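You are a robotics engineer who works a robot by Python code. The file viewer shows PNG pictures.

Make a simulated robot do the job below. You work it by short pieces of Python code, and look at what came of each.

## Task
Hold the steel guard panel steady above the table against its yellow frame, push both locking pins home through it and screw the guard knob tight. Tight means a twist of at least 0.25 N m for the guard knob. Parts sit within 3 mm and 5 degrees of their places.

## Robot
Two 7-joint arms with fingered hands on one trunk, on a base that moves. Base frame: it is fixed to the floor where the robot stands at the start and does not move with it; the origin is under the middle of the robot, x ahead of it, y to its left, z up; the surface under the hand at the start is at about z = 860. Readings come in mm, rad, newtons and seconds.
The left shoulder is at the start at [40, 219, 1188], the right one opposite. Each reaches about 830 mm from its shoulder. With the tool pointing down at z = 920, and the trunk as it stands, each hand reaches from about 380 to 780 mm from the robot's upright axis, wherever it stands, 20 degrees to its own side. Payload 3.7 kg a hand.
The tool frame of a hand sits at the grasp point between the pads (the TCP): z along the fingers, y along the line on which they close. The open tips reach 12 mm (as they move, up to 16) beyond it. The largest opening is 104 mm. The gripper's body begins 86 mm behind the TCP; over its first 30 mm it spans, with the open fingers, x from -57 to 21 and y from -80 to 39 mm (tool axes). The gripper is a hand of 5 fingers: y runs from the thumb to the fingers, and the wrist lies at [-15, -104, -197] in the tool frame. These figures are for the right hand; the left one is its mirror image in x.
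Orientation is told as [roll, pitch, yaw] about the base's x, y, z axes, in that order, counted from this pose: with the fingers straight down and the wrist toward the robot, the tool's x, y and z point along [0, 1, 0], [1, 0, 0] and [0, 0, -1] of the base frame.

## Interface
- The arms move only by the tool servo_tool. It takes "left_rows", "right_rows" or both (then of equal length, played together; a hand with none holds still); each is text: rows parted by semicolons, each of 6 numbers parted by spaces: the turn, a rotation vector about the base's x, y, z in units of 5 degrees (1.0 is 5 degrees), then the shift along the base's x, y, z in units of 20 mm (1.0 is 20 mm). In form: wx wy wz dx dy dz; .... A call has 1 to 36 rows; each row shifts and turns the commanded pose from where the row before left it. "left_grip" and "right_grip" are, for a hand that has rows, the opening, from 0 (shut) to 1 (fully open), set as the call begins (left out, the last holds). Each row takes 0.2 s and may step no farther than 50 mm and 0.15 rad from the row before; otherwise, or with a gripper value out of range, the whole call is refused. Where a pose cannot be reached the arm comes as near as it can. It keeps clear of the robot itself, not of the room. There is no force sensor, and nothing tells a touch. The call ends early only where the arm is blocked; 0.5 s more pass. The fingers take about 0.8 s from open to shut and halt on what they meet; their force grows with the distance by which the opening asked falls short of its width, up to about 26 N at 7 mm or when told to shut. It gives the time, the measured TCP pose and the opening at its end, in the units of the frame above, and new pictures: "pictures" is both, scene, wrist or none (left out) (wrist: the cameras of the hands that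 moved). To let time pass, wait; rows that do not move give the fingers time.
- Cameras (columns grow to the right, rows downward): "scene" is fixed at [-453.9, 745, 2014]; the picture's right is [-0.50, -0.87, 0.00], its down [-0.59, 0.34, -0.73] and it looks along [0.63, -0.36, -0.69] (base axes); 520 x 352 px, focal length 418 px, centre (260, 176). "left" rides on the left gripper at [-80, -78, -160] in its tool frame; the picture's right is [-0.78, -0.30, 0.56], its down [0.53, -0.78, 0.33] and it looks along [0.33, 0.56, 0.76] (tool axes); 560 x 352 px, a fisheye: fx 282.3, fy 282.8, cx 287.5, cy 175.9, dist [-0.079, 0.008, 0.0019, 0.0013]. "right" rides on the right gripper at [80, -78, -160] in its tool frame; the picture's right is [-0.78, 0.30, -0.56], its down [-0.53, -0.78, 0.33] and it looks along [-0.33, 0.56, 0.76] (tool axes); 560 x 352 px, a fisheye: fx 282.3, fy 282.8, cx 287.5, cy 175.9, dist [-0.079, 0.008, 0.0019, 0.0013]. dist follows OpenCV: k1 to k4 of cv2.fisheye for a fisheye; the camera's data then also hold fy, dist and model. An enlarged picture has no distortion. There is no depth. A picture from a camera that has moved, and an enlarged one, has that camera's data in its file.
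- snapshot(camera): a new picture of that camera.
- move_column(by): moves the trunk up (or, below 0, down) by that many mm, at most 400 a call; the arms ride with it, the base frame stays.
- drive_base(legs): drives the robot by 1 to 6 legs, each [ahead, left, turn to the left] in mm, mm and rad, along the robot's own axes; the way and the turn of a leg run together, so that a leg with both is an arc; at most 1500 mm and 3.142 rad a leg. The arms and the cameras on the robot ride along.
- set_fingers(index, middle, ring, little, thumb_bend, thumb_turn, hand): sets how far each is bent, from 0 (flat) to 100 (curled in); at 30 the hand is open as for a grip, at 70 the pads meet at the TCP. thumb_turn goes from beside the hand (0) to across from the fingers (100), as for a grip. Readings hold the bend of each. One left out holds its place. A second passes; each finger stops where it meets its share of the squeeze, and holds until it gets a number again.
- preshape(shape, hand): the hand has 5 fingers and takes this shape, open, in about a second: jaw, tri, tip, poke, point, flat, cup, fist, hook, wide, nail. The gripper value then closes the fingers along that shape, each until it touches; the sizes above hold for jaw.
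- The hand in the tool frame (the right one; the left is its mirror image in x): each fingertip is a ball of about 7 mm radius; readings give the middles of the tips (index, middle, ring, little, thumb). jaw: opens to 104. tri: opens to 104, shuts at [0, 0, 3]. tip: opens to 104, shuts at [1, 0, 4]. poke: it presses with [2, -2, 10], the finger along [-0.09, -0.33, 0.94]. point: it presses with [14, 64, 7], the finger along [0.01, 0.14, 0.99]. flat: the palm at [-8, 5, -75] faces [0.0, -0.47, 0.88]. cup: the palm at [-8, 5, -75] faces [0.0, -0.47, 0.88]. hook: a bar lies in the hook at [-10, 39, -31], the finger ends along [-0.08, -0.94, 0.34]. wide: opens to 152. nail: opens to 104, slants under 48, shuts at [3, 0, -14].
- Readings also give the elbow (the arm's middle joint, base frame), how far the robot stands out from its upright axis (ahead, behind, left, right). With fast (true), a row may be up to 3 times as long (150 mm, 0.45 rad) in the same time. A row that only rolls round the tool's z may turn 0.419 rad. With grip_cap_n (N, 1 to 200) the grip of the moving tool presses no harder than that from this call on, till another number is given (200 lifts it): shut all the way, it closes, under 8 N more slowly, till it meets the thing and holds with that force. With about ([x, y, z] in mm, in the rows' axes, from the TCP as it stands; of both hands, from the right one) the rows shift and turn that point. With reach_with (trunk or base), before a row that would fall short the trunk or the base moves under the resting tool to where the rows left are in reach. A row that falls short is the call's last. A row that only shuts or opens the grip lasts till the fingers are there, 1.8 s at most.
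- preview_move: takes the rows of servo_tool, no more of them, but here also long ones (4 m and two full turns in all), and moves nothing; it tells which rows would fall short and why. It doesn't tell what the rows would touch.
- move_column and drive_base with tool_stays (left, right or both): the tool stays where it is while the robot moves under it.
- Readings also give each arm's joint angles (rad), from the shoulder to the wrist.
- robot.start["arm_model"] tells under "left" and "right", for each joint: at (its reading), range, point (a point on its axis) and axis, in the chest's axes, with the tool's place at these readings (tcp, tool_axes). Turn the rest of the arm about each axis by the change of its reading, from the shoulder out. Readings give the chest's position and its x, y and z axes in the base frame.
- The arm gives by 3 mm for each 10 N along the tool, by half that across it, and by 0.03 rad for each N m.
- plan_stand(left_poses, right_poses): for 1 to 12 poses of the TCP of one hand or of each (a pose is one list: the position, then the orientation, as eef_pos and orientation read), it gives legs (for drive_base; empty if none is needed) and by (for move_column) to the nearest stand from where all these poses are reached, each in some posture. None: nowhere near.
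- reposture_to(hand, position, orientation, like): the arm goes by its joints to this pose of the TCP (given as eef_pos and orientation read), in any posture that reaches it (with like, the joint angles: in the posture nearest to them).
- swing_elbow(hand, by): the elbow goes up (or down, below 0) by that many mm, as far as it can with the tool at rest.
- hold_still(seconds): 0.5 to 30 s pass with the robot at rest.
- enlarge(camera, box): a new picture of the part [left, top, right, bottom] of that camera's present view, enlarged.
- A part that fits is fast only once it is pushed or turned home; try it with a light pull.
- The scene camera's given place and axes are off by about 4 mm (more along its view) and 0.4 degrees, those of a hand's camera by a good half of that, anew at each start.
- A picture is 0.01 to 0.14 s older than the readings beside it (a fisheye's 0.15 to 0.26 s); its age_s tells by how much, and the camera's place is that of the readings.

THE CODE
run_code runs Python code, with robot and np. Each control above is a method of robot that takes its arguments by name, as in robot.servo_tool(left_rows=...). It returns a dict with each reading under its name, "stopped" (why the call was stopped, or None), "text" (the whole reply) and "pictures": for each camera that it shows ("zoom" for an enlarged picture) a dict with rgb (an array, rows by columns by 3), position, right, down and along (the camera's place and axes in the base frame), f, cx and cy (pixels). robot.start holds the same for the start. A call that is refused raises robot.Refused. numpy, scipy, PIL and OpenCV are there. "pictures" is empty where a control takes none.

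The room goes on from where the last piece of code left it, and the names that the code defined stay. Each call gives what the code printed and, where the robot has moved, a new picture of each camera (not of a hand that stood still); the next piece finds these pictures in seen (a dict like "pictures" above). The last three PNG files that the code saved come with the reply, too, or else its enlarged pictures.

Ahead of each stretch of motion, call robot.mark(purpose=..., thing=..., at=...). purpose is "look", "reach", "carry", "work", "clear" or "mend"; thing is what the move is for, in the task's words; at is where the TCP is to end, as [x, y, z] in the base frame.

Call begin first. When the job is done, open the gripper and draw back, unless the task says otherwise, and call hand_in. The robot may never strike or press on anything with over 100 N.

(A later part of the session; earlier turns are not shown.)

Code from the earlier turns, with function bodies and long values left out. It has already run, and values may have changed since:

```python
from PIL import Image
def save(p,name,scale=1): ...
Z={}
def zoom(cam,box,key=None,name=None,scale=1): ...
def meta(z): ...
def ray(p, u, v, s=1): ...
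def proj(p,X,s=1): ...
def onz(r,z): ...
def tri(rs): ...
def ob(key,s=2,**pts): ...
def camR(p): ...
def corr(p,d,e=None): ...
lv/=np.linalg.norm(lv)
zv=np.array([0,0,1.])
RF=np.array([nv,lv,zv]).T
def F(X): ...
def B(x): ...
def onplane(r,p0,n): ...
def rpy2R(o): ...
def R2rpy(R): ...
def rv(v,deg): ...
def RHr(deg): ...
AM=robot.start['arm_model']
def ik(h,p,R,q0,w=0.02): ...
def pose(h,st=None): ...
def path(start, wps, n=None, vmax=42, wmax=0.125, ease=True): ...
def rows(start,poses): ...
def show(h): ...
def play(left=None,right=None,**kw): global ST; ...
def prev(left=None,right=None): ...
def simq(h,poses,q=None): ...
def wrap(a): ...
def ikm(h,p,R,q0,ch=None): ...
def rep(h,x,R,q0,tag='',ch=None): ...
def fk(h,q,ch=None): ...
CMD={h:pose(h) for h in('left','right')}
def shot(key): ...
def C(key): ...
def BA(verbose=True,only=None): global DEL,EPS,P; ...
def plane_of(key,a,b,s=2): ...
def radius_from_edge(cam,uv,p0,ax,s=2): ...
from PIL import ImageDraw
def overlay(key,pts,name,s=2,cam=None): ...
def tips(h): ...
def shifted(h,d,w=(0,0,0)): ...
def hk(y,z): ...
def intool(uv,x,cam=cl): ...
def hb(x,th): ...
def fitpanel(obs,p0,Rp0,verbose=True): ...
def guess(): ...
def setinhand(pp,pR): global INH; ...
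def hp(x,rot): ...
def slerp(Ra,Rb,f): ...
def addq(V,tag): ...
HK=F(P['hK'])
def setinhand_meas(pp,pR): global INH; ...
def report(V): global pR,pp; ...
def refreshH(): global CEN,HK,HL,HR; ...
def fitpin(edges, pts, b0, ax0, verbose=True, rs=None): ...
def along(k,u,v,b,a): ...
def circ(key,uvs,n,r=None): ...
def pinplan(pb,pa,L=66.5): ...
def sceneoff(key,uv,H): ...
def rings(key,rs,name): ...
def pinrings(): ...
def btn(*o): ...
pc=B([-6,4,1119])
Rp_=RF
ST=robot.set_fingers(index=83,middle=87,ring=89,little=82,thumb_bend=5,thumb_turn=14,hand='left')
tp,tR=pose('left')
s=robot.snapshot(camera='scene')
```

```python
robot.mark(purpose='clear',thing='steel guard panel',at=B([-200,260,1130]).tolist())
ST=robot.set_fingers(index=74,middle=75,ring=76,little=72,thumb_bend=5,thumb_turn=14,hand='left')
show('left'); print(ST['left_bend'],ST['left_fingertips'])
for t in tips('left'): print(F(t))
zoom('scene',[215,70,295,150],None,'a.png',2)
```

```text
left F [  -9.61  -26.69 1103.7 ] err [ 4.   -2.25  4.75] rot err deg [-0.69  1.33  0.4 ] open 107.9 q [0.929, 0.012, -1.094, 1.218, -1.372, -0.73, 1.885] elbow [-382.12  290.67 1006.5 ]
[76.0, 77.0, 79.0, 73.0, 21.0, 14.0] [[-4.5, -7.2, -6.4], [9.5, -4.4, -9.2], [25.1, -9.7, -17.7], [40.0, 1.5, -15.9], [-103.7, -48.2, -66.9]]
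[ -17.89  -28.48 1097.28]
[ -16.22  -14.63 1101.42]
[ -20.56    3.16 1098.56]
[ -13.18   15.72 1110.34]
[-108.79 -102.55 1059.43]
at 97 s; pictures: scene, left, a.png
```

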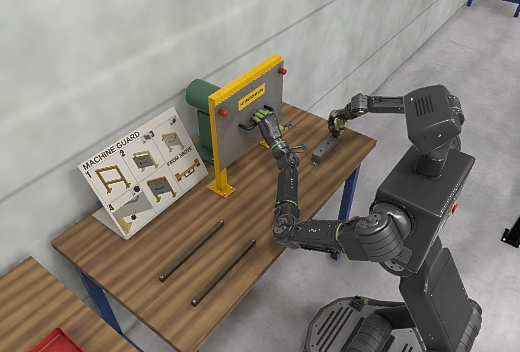

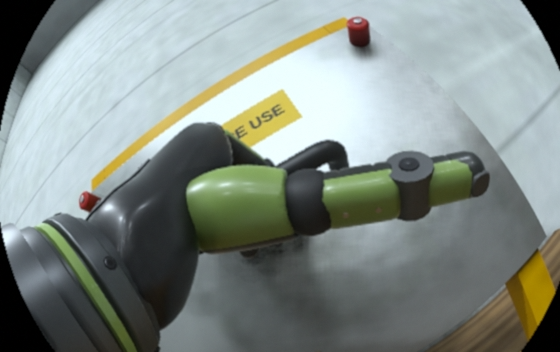

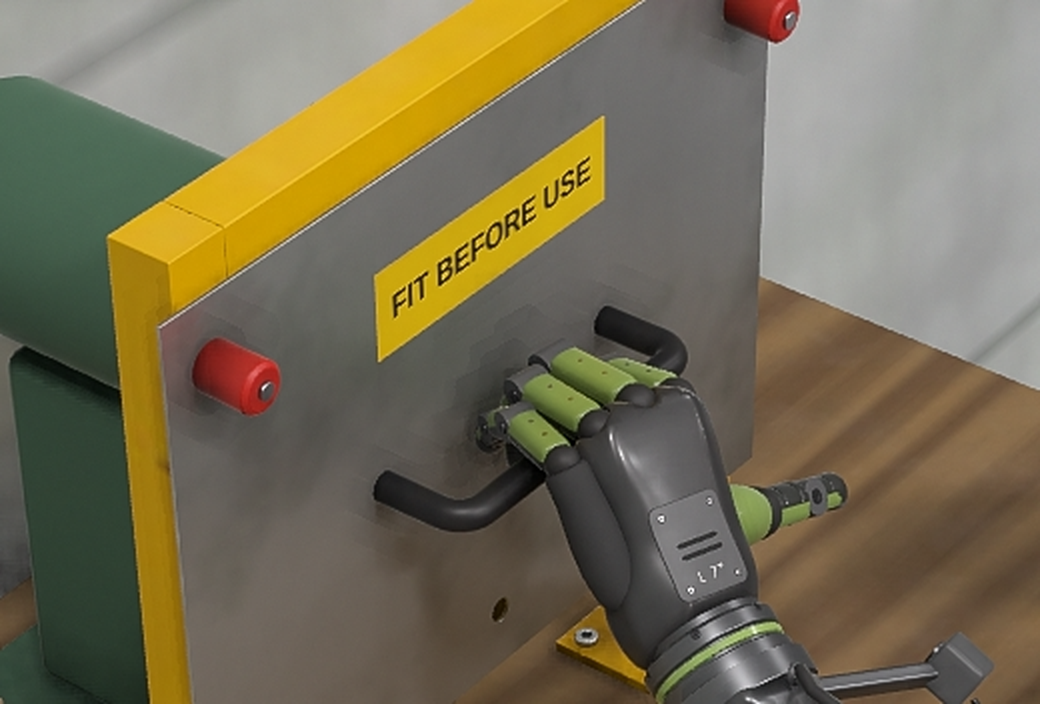

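```python
pL,RL=CMD['left']
print(F(pL), (RF.T@RL).round(2))
def lcam(p,R):
    pos=p+R@np.array([-80,-78,-160.]); 
    return dict(position=pos,right=R@np.array([-.78,-.30,.56]),down=R@np.array([.53,-.78,.33]),along=R@np.array([.33,.56,.76]))
def fishpx(c,X):
    d=X-c['position']; v=np.array([d@c['right'],d@c['down'],d@c['along']]); th=np.arctan2(np.hypot(*v[:2]),v[2]); 
    thd=th*(1-.079*th**2+.008*th**4); return (np.array([287.5,175.9])+282.5*thd*v[:2]/np.hypot(*v[:2])).round(0), round(np.linalg.norm(d))
q0=np.array(ST['left_joint angles'])
for x,yaw,pit in [([-200,260,1130],0,0),([-150,230,1100],-20,0),([-130,220,1080],-35,0),([-130,220,1080],-35,20),([-130,200,1060],-45,20),([-120,230,1060],-30,25),([-140,230,1080],-30,30)]:
    R=rv(zv,yaw)@rv(lv,pit)@RL; c=lcam(B(x),R)
    print(x,yaw,pit,'cam',F(c['position']).round(0),'HK px',fishpx(c,B(HK)),fishpx(c,B(HK+[-50,0,0])))
    rep('left',x,R,q0)
```

```text
[ -13.61  -24.44 1098.95] [[ 0.29  0.1   0.95]
 [ 0.95 -0.12 -0.28]
 [ 0.09  0.99 -0.13]]
[-200, 260, 1130] 0 0 cam [-384.  237. 1068.] HK px (array([510., 224.]), 450) (array([524., 215.]), 408)
 [-200, 260, 1130] q [-0.01  0.51 -0.13  2.31 -0.69 -0.15  1.11] e 0.0 marg 0.20 elb [-624.  457.  914.] wr [-394.  341. 1055.]
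[-150, 230, 1100] -20 0 cam [-330.  271. 1038.] HK px (array([456., 248.]), 423) (array([475., 235.]), 386)
 [-150, 230, 1100] q [ 1.03  1.09 -1.47  1.93 -1.72 -0.8   2.79] e 0.0 marg 0.21 elb [-498.  576. 1110.] wr [-305.  373. 1025.]
[-130, 220, 1080] -35 0 cam [-293.  307. 1018.] HK px (array([417., 261.]), 419) (array([439., 246.]), 386)
 [-130, 220, 1080] q [ 1.72  0.82 -2.45  1.74 -1.57 -1.29  2.98] e 26.2 marg 0.02 elb [-415.  527. 1210.] wr [-268.  378. 1004.]
[-130, 220, 1080] -35 20 cam [-302.  313. 1084.] HK px (array([389., 217.]), 435) (array([412., 208.]), 403)
 [-130, 220, 1080] q [ 0.77  1.   -0.89  1.78  0.05  0.31  1.18] e 0.0 marg 0.74 elb [-502.  563. 1070.] wr [-254.  406. 1076.]
[-130, 200, 1060] -45 20 cam [-283.  321. 1064.] HK px (array([352., 226.]), 426) (array([376., 214.]), 395)
 [-130, 200, 1060] q [ 0.85  0.91 -0.97  1.6  -0.08  0.55  1.3 ] e 0.0 marg 0.91 elb [-478.  545. 1064.] wr [-220.  405. 1056.]
[-120, 230, 1060] -30 25 cam [-298.  307. 1081.] HK px (array([395., 184.]), 428) (array([419., 175.]), 396)
 [-120, 230, 1060] q [ 0.81  1.03 -0.96  1.8   0.08  0.19  1.17] e 0.0 marg 0.71 elb [-504.  567. 1078.] wr [-259.  404. 1074.]
[-140, 230, 1080] -30 30 cam [-316.  305. 1118.] HK px (array([386., 187.]), 447) (array([409., 181.]), 414)
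 [-140, 230, 1080] q [ 1.04  1.14 -1.19  1.91  0.17  0.09  1.24] e 0.0 marg 0.60 elb [-508.  585. 1125.] wr [-278.  403. 1112.]
at 97 s; pictures: none, as the robot has not moved
```

```python
pR,RR=CMD['right']; print(F(pR))
Lw=[(B([-17,-24.4,1110]),RL),(B([-18,-24,1135]),RL),(B([-24,-22,1152]),RL),(B([-75,5,1160]),rv(zv,-3)@rv(lv,3)@RL)]
Lp=path(CMD['left'],Lw,n=10,vmax=20)
for p,R in Lp: print(F(p))
Rp=[(pR+RF@np.array([min(1.5,dz*.3),0,dz]),RR) for dz in (3,8,15,23,32,42,52,61,67,70)]
robot.mark(purpose='carry',thing='guard knob',at=Rp[-1][0].tolist())
play(left=Lp,right=Rp)
print(ST['right_bend'],ST['right_fingertips'])
zoom('scene',[200,50,360,190],None,'a.png',2)
zoom('right',[200,160,340,320],'rK1','b.png',2)
```

```text
[-194.24 -336.12  924.  ]
[ -15.96  -24.43 1105.11]
[ -17.4   -24.33 1117.88]
[ -17.76  -24.11 1130.97]
[ -20.09  -23.32 1144.85]
[ -25.76  -21.32 1152.99]
[ -33.55  -17.75 1155.94]
[ -43.84  -12.4  1158.08]
[ -56.57   -5.4  1159.43]
[ -68.48    1.3  1159.94]
[ -75.    5. 1160.]
left F [ -74.99    3.78 1158.9 ] err [ 0.01 -1.22 -1.1 ] rot err deg [-0.49  0.96  0.18] open 113.0 q [0.883, 0.178, -1.028, 1.691, -0.935, -0.742, 1.417] elbow [-389.33  345.18 1001.5 ]
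right F [-192.09 -336.13  993.  ] err [ 0.65 -0.01 -1.  ] rot err deg [ 0.07  0.36 -0.05] open 30.2 q [1.124, 1.307, -1.042, 1.901, 0.932, -1.382, 1.079] elbow [-547.9 -435.3 1156.2]
stopped None clock 99.6 chest [20.5, -49.7, 1192.0]
[60.0, 59.0, 100.0, 100.0, 56.0, 100.0] [[8.8, 19.9, 4.2], [-8.9, 21.8, 4.1], [-25.7, -5.3, -65.7], [-36.6, -5.6, -70.0], [0.5, -25.3, 3.0]]
at 100 s; pictures: scene, right, left, a.png, b.png
```

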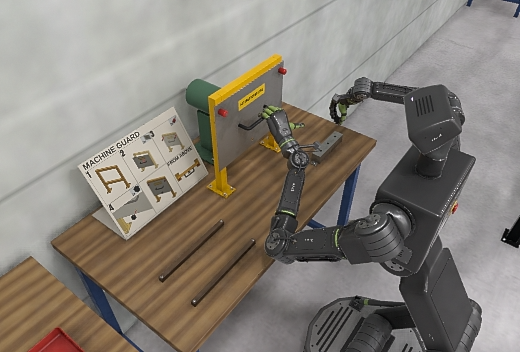

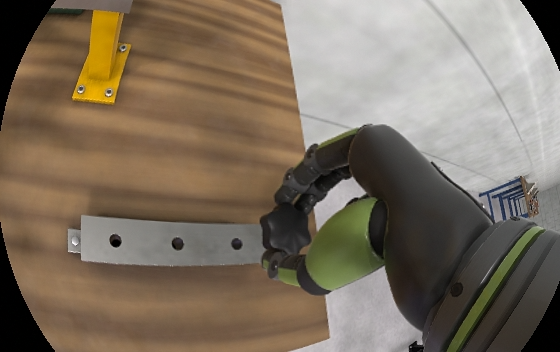

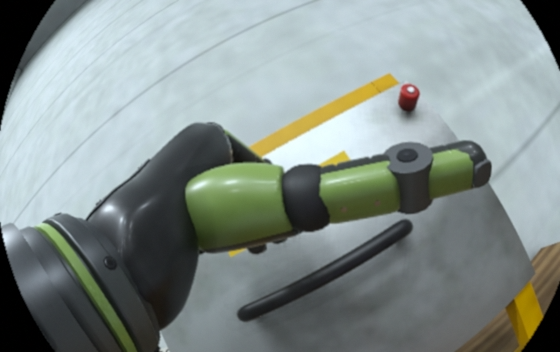

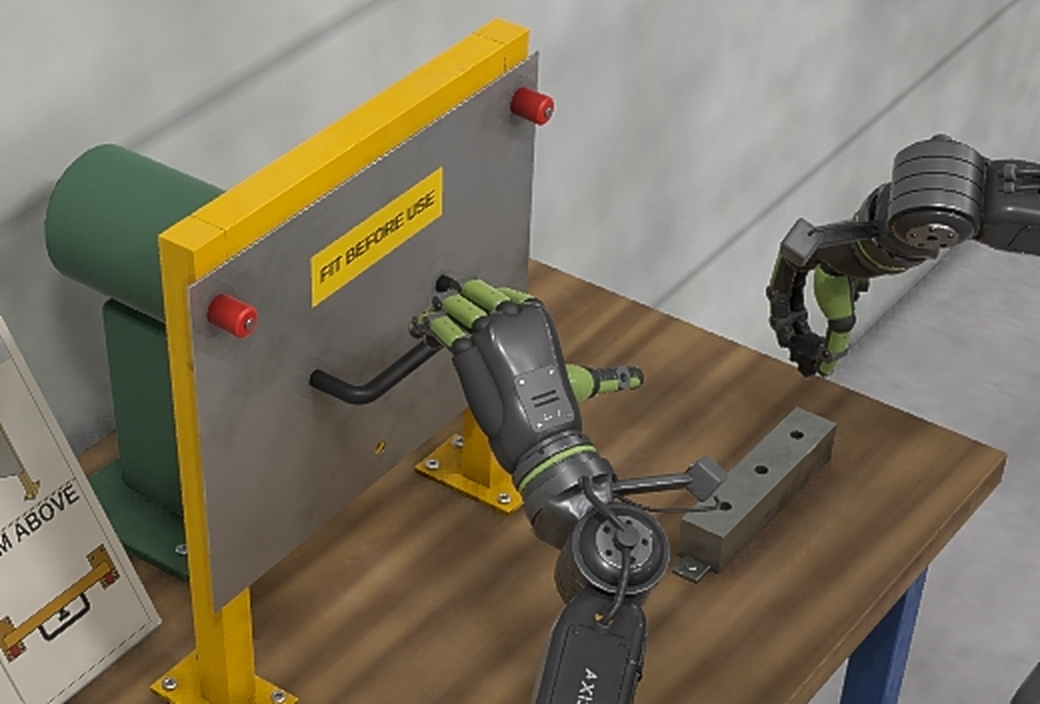

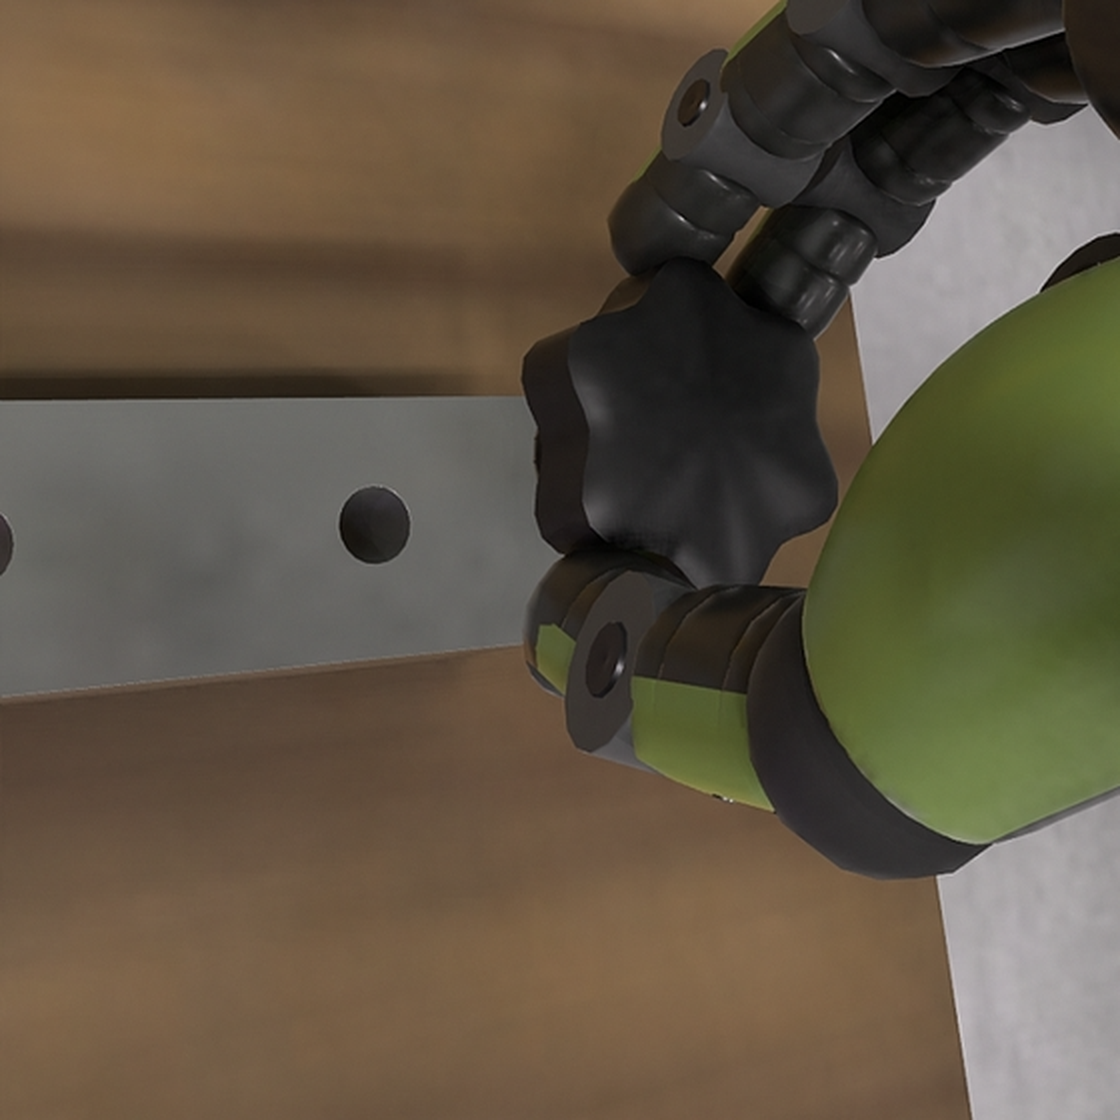

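```python
zoom('scene',[310,85,368,143],'sK1','a.png',2)
zoom('scene',[205,50,300,145],'sK2','b.png',2)
zoom('scene',[230,110,288,168],'sK3','c.png',2)
```

```text
at 100 s; pictures: a.png, b.png, c.png
```

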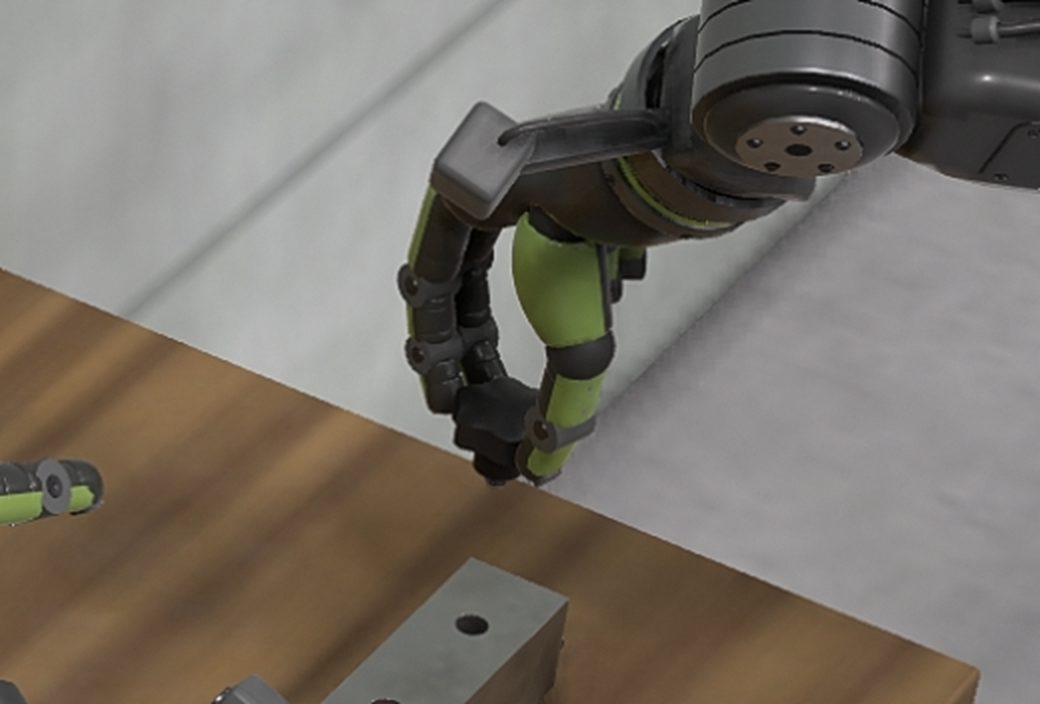

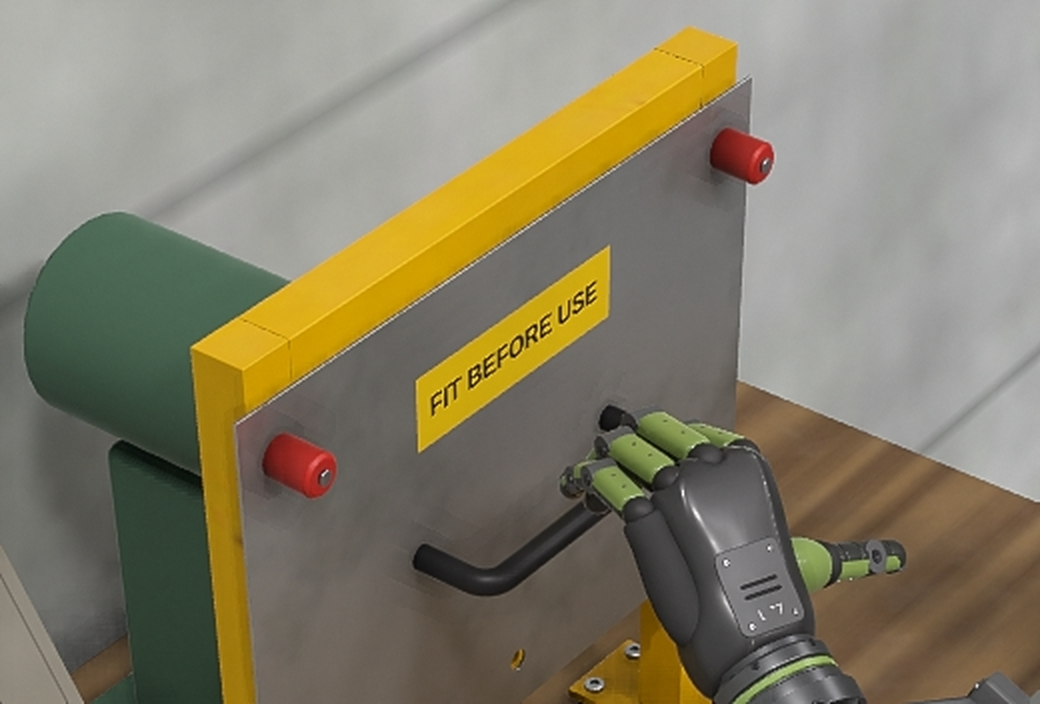

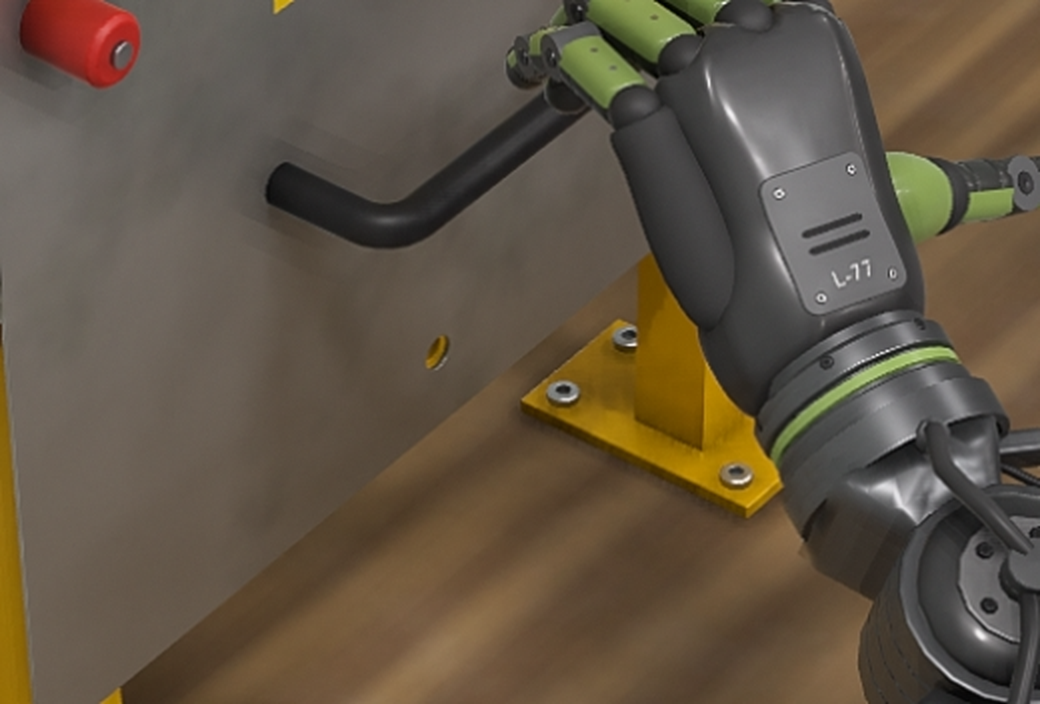

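```python
print(np.array(AM['right']['range']))
q=np.array(ST['right_joint angles'])
for th in (-45,-60,-90,-120,-150,-180,-195,-210,-225,-240):
    q=rep('right',[-30,4,1010.5],RHr(th),q,tag=str(th))
print(ST['text'])
```

```text
[[-1.15  2.97]
 [-0.4   2.57]
 [-2.57  2.57]
 [ 0.03  2.51]
 [-2.86  2.86]
 [-2.01  2.01]
 [-3.    3.  ]]
-45 [-30, 4, 1010.5] q [ 0.88  0.56 -1.32  1.45 -1.62 -0.74  1.68] e 0.0 marg 0.96 elb [-424. -286. 1017.] wr [-227.  -80.  947.]
-60 [-30, 4, 1010.5] q [ 0.88  0.61 -1.26  1.51 -1.58 -0.52  1.44] e 0.0 marg 1.00 elb [-430. -300. 1023.] wr [-227.  -94.  971.]
-90 [-30, 4, 1010.5] q [ 0.88  0.64 -1.12  1.63 -0.43 -0.21 -0.11] e 0.0 marg 0.88 elb [-433. -310. 1029.] wr [-227. -100. 1025.]
-120 [-30, 4, 1010.5] q [ 0.99  0.63 -1.15  1.7   0.41 -0.55 -1.25] e 0.0 marg 0.82 elb [-413. -305. 1053.] wr [-227.  -79. 1076.]
-150 [-30, 4, 1010.5] q [ 1.18  0.55 -1.31  1.7   0.47 -0.93 -1.56] e 0.0 marg 0.82 elb [-381. -284. 1090.] wr [-227.  -35. 1108.]
-180 [-30, 4, 1010.5] q [ 1.37  0.42 -1.55  1.63  0.48 -1.25 -1.76] e 0.0 marg 0.76 elb [-351. -247. 1133.] wr [-227.   19. 1115.]
-195 [-30, 4, 1010.5] q [ 1.44  0.34 -1.67  1.57  0.48 -1.38 -1.86] e 0.0 marg 0.63 elb [-339. -222. 1150.] wr [-227.   45. 1107.]
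-210 [-30, 4, 1010.5] q [ 1.49  0.26 -1.78  1.51  0.48 -1.5  -1.97] e 0.0 marg 0.51 elb [-331. -197. 1162.] wr [-227.   69. 1093.]
-225 [-30, 4, 1010.5] q [ 1.51  0.18 -1.87  1.44  0.45 -1.6  -2.1 ] e 0.0 marg 0.40 elb [-327. -172. 1166.] wr [-227.   88. 1074.]
-240 [-30, 4, 1010.5] q [ 1.5   0.11 -1.95  1.37  0.39 -1.7  -2.25] e 0.0 marg 0.31 elb [-326. -151. 1161.] wr [-227.  102. 1050.]
clock: 99.6
left_eef_pos: [607.2, 113.3, 1158.9]
left_orientation: [0.282, -1.364, -0.217]
left_opening: 113.0
left_shape: fingers
left_bend: [74.0, 75.0, 76.0, 71.0, 11.0, 13.0]
left_fingertips: [[-4.8, -1.5, -2.3], [9.8, -2.8, -5.8], [24.6, -5.2, -10.3], [40.8, 6.5, -14.6], [-103.7, -52.2, -69.6]]
left_joint angles: [0.883, 0.178, -1.028, 1.691, -0.935, -0.742, 1.417]
left_elbow: [183.4, 302.4, 1001.5]
right_eef_pos: [634.2, -245.2, 993.0]
right_orientation: [-0.002, 0.006, -0.1]
right_opening: 30.2
right_shape: tri
right_bend: [60.0, 59.0, 100.0, 100.0, 56.0, 100.0]
right_fingertips: [[8.8, 19.9, 4.2], [-8.9, 21.8, 4.1], [-25.7, -5.3, -65.7], [-36.6, -5.6, -70.0], [0.5, -25.3, 3.0]]
right_joint angles: [1.124, 1.307, -1.042, 1.901, 0.932, -1.382, 1.079]
right_elbow: [346.7, -477.1, 1156.2]
left joints allow a turn about the tool's z of: [3.142, -0.873]
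right joints allow a turn about the tool's z of: [2.443, -3.316]
trunk travel left (down, up): [-429.0, 42.0]
robot x, y, heading: [20.9, -50.4, 0.4]
stands out: [618.0, 323.0, 323.0, 593.0]
chest position: [20.5, -49.7, 1192.0]
chest axes: [[0.9195, 0.3931, -0.0022], [-0.3931, 0.9195, 0.002], [0.0028, -0.001, 1.0]]
at 100 s; pictures: none, as the robot has not moved
```

```python
qa=np.array(ST['right_joint angles'])
qb=rep('right',[-62,4,1010.5],RHr(-235),np.array([1.5,.11,-1.95,1.37,.39,-1.7,-2.25]))
for f in np.linspace(0,1,11):
    p,R,pts=fk('right',qa+(qb-qa)*f)
    print(round(f,1),F(p).round(0),'z',(R[:,2]@RF).round(2),'y',(R[:,1]@RF).round(2),'cam',F(p+R@[80,-78,-160]).round(0),'wr',F(pts[5]).round(0),'elb',F(pts[3]).round(0))
q0=np.array(ST['left_joint angles'])
for x,yaw,pit in [([-60,260,1050],-45,20),([-70,270,1060],-40,20),([-70,270,1040],-45,15),([-70,280,1030],-45,20)]:
    R=rv(zv,yaw)@rv(lv,pit)@RL; c=lcam(B(x),R)
    print(x,yaw,pit,'cam',F(c['position']).round(0),'HK px',fishpx(c,B(HK)),fishpx(c,B(HK+[-50,0,0])))
    rep('left',x,R,q0)
```

```text
[-62, 4, 1010.5] q [ 1.57  0.14 -2.01  1.54  0.5  -1.74 -2.08] e 0.0 marg 0.27 elb [-325. -159. 1183.] wr [-259.   98. 1058.]
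0.0 [-193. -336.  996.] z [-0.  0. -1.] y [ 0.88 -0.48 -0.  ] cam [-222. -229. 1156.] wr [-291. -299. 1193.] elb [-548. -435. 1157.]
0.1 [-186. -312.  969.] z [-0.12 -0.21 -0.97] y [ 0.98 -0.19 -0.08] cam [-230. -187. 1112.] wr [-268. -265. 1172.] elb [-515. -422. 1146.]
0.2 [-178. -288.  951.] z [-0.14 -0.44 -0.89] y [ 0.97  0.1  -0.2 ] cam [-246. -155. 1076.] wr [-250. -226. 1153.] elb [-482. -404. 1139.]
0.3 [-165. -265.  941.] z [-0.06 -0.65 -0.76] y [ 0.86  0.35 -0.37] cam [-263. -134. 1048.] wr [-235. -183. 1137.] elb [-451. -382. 1135.]
0.4 [-150. -240.  939.] z [ 0.1  -0.8  -0.59] y [ 0.66  0.5  -0.56] cam [-276. -124. 1031.] wr [-226. -139. 1123.] elb [-423. -357. 1134.]
0.5 [-131. -211.  943.] z [ 0.31 -0.86 -0.41] y [ 0.41  0.51 -0.76] cam [-281. -119. 1027.] wr [-222.  -94. 1110.] elb [-397. -329. 1137.]
0.6 [-111. -177.  953.] z [ 0.54 -0.81 -0.23] y [ 0.17  0.38 -0.91] cam [-277. -113. 1034.] wr [-223.  -50. 1099.] elb [-374. -298. 1142.]
0.7 [ -92. -137.  966.] z [ 0.75 -0.66 -0.09] y [-0.01  0.12 -0.99] cam [-264. -100. 1051.] wr [-228.   -8. 1088.] elb [-355. -265. 1150.]
0.8 [-77. -92. 981.] z [ 0.89 -0.45  0.01] y [-0.1  -0.21 -0.97] cam [-247.  -74. 1075.] wr [-236.   31. 1078.] elb [-341. -231. 1160.]
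0.9 [-67. -44. 996.] z [ 0.98 -0.21  0.03] y [-0.09 -0.55 -0.83] cam [-231.  -33. 1100.] wr [-247.   67. 1068.] elb [-330. -195. 1171.]
1.0 [ -62.    4. 1010.] z [ 1. -0. -0.] y [ 0.   -0.82 -0.57] cam [-222.   22. 1121.] wr [-259.   98. 1058.] elb [-325. -159. 1183.]
[-60, 260, 1050] -45 20 cam [-213.  381. 1054.] HK px (array([399., 188.]), 433) (array([425., 174.]), 412)
 [-60, 260, 1050] q [ 0.98  0.78 -0.99  1.13 -0.14  0.87  1.36] e 0.0 marg 1.10 elb [-438.  517. 1071.] wr [-150.  465. 1046.]
[-70, 270, 1060] -40 20 cam [-233.  377. 1064.] HK px (array([412., 187.]), 441) (array([437., 174.]), 417)
 [-70, 270, 1060] q [ 0.93  0.88 -0.97  1.31 -0.08  0.72  1.33] e 0.0 marg 1.21 elb [-461.  539. 1074.] wr [-177.  466. 1056.]
[-70, 270, 1040] -45 15 cam [-223.  391. 1027.] HK px (array([401., 194.]), 445) (array([425., 179.]), 422)
 [-70, 270, 1040] q [ 0.88  0.77 -0.91  1.11 -0.09  0.95  1.26] e 0.0 marg 1.06 elb [-448.  515. 1052.] wr [-159.  474. 1018.]
[-70, 280, 1030] -45 20 cam [-223.  401. 1034.] HK px (array([393., 176.]), 454) (array([417., 161.]), 432)
 [-70, 280, 1030] q [ 0.92  0.81 -0.96  1.11 -0.13  0.93  1.33] e 0.0 marg 1.07 elb [-449.  522. 1063.] wr [-160.  485. 1026.]
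at 100 s; pictures: none, as the robot has not moved
```

```python
Rs={f:fk('right',qa+(qb-qa)*f)[1] for f in (.2,.4,.6,.8)}
Rw=[(B([-178,-285,1000]),Rs[.2]),(B([-155,-215,1004]),Rs[.4]),(B([-125,-135,1007]),Rs[.6]),(B([-92,-55,1010]),Rs[.8]),(B([-62,4,1011.5]),RHr(-235))]
Rp=path(CMD['right'],Rw,wmax=.135)
RLp=rv(zv,-42)@rv(lv,20)@RL
Lp=path(CMD['left'],[(B([-92,110,1150]),rv(zv,-14)@rv(lv,10)@RL),(B([-85,220,1100]),rv(zv,-31)@rv(lv,17)@RL),(B([-70,270,1055]),RLp)],n=14)
print(len(Rp),len(Lp))
prev(left=Lp,right=Rp)
simq('right',Rp); simq('left',Lp)
```

```text
36 14
every row is in reach
left fingertips at the last pose, as now bent (base frame): [[502.0, 357.0, 1054.0], [507.0, 372.0, 1054.0], [512.0, 387.0, 1054.0], [524.0, 398.0, 1066.0], [377.0, 326.0, 1043.0]]
right fingertips at the last pose, as now bent (base frame): [[632.0, 101.0, 1006.0], [629.0, 109.0, 991.0], [553.0, 111.0, 992.0], [546.0, 115.0, 983.0], [615.0, 139.0, 1025.0]]
right [ -62.     4.  1011.5] q [ 1.7   0.06 -2.19  1.54  0.67 -1.65 -1.95] err 0.0 elbow [-324.94 -138.3  1220.18] wrist [-259.26   98.07 1059.09]
left [ -70.  270. 1055.] q [ 0.77  0.75 -0.62  1.25 -0.48  0.83  1.57] err 0.0 elbow [-460.35  511.9  1032.62] wrist [-170.46  469.8  1050.73]
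at 100 s; pictures: scene
```

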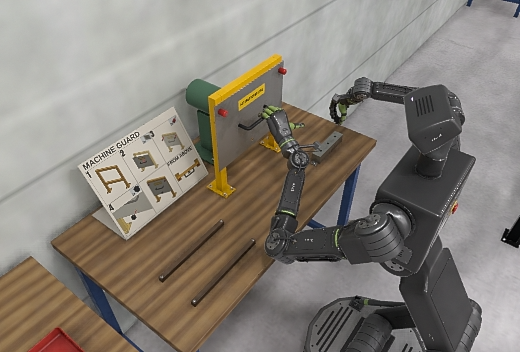

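```python
robot.mark(purpose='carry',thing='guard knob',at=Rp[-1][0].tolist())
play(left=Lp,right=Rp)
robot.mark(purpose='clear',thing='steel guard panel',at=Lp[-1][0].tolist())
ST=robot.preshape(shape='jaw',hand='left')
show('left');show('right')
print(ST['right_bend'],ST['right_fingertips'])
zoom('scene',[230,110,288,168],'sK4','a.png',2)
zoom('right',[200,180,320,300],'rK4','b.png',2)
zoom('left',[365,130,465,230],'lK4','c.png',2)
```

```text
left F [ -69.53  269.09 1054.2 ] err [ 0.47 -0.91 -0.8 ] rot err deg [0.12 0.88 0.03] open 113.9 q [0.773, 0.759, -0.632, 1.29, -0.497, 0.798, 1.599] elbow [-462.72  519.78 1032.1 ]
right F [ -61.06    4.53 1010.5 ] err [ 0.94  0.53 -1.  ] rot err deg [ 0.18  0.04 -0.04] open 30.3 q [1.672, 0.098, -2.142, 1.557, 0.621, -1.677, -1.976] elbow [-325.58 -146.62 1213.4 ]
stopped None clock 108.1 chest [20.4, -45.4, 1190.5]
left F [ -69.42  269.36 1054.2 ] err [ 0.58 -0.64 -0.8 ] rot err deg [0.16 0.81 0.24] open 94.6 q [0.773, 0.759, -0.632, 1.288, -0.497, 0.798, 1.599] elbow [-462.72  519.78 1032.1 ]
right F [ -61.45    4.37 1010.3 ] err [ 0.55  0.37 -1.2 ] rot err deg [ 0.18  0.04 -0.04] open 30.0 q [1.672, 0.098, -2.142, 1.559, 0.621, -1.679, -1.974] elbow [-325.58 -146.62 1213.4 ]
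[60.0, 59.0, 100.0, 100.0, 56.0, 100.0] [[8.0, 20.2, 4.0], [-8.4, 20.9, 3.2], [-25.7, -5.3, -65.7], [-36.6, -5.6, -70.0], [0.5, -25.3, 3.0]]
at 110 s; pictures: scene, right, left, a.png, b.png, c.png
```

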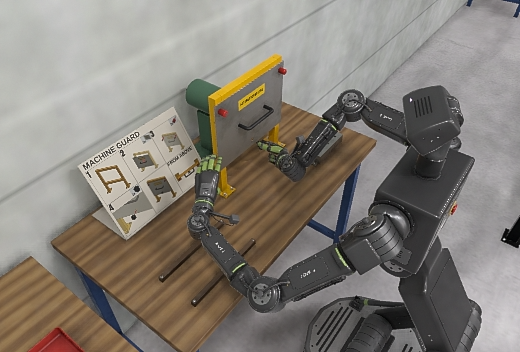

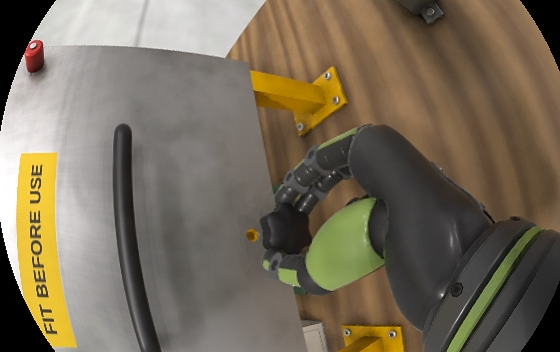

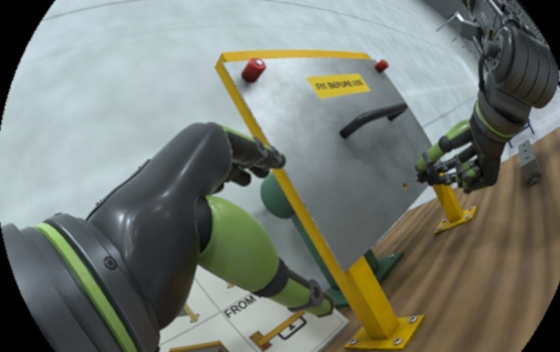

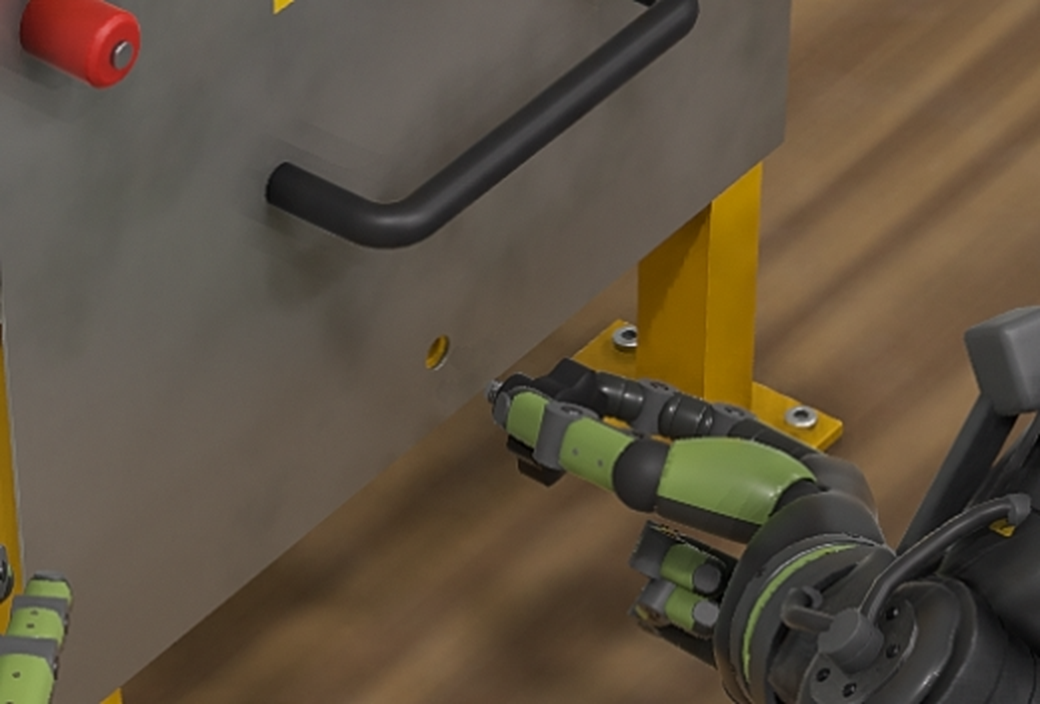

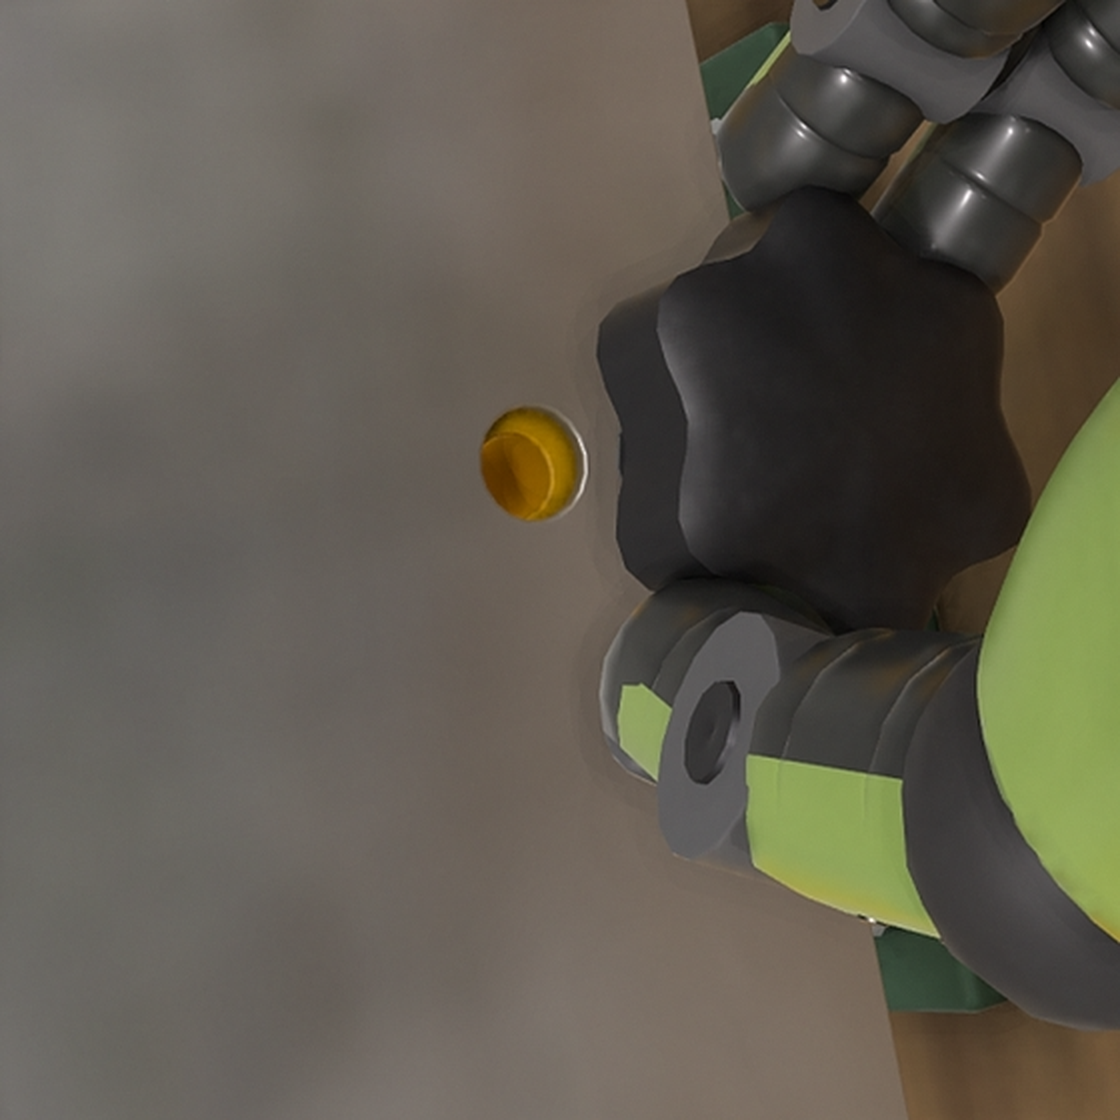

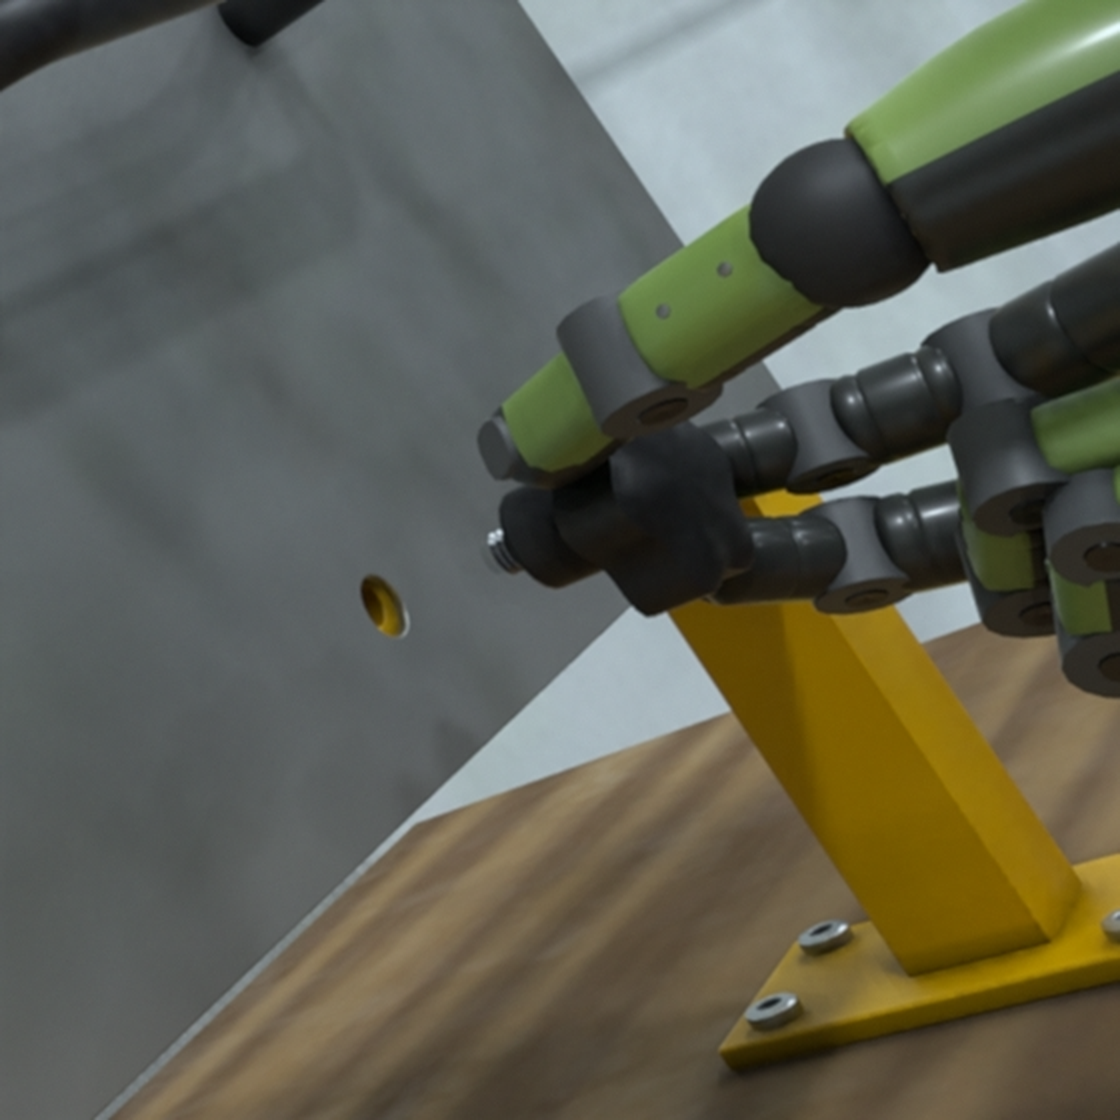

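```python
def crop(key,box,name,f=4,gam=1.0):
    im=Image.fromarray((255*(Z[key]['rgb']/255.)**gam).astype(np.uint8)); im=im.resize((im.width*2,im.height*2),Image.LANCZOS).crop(box)
    im=im.resize((im.width*f,im.height*f),Image.LANCZOS); d=ImageDraw.Draw(im)
    for x in range((box[0]//20+1)*20,box[2],20): d.line([((x-box[0]+.5)*f,0),((x-box[0]+.5)*f,8)],fill=(255,255,0)); d.text(((x-box[0])*f-6,10),str(x),fill=(255,255,0))
    for y in range((box[1]//20+1)*20,box[3],20): d.line([(0,(y-box[1]+.5)*f),(8,(y-box[1]+.5)*f)],fill=(255,255,0)); d.text((10,(y-box[1])*f-4),str(y),fill=(255,255,0))
    im.save(name)
crop('lK4',(340,400,780,660),'a.png',3,.6)
crop('sK4',(400,310,620,500),'b.png',5,.7)
crop('rK4',(460,390,610,540),'c.png',6,.8)
```

```text
at 110 s; pictures: a.png, b.png, c.png
```

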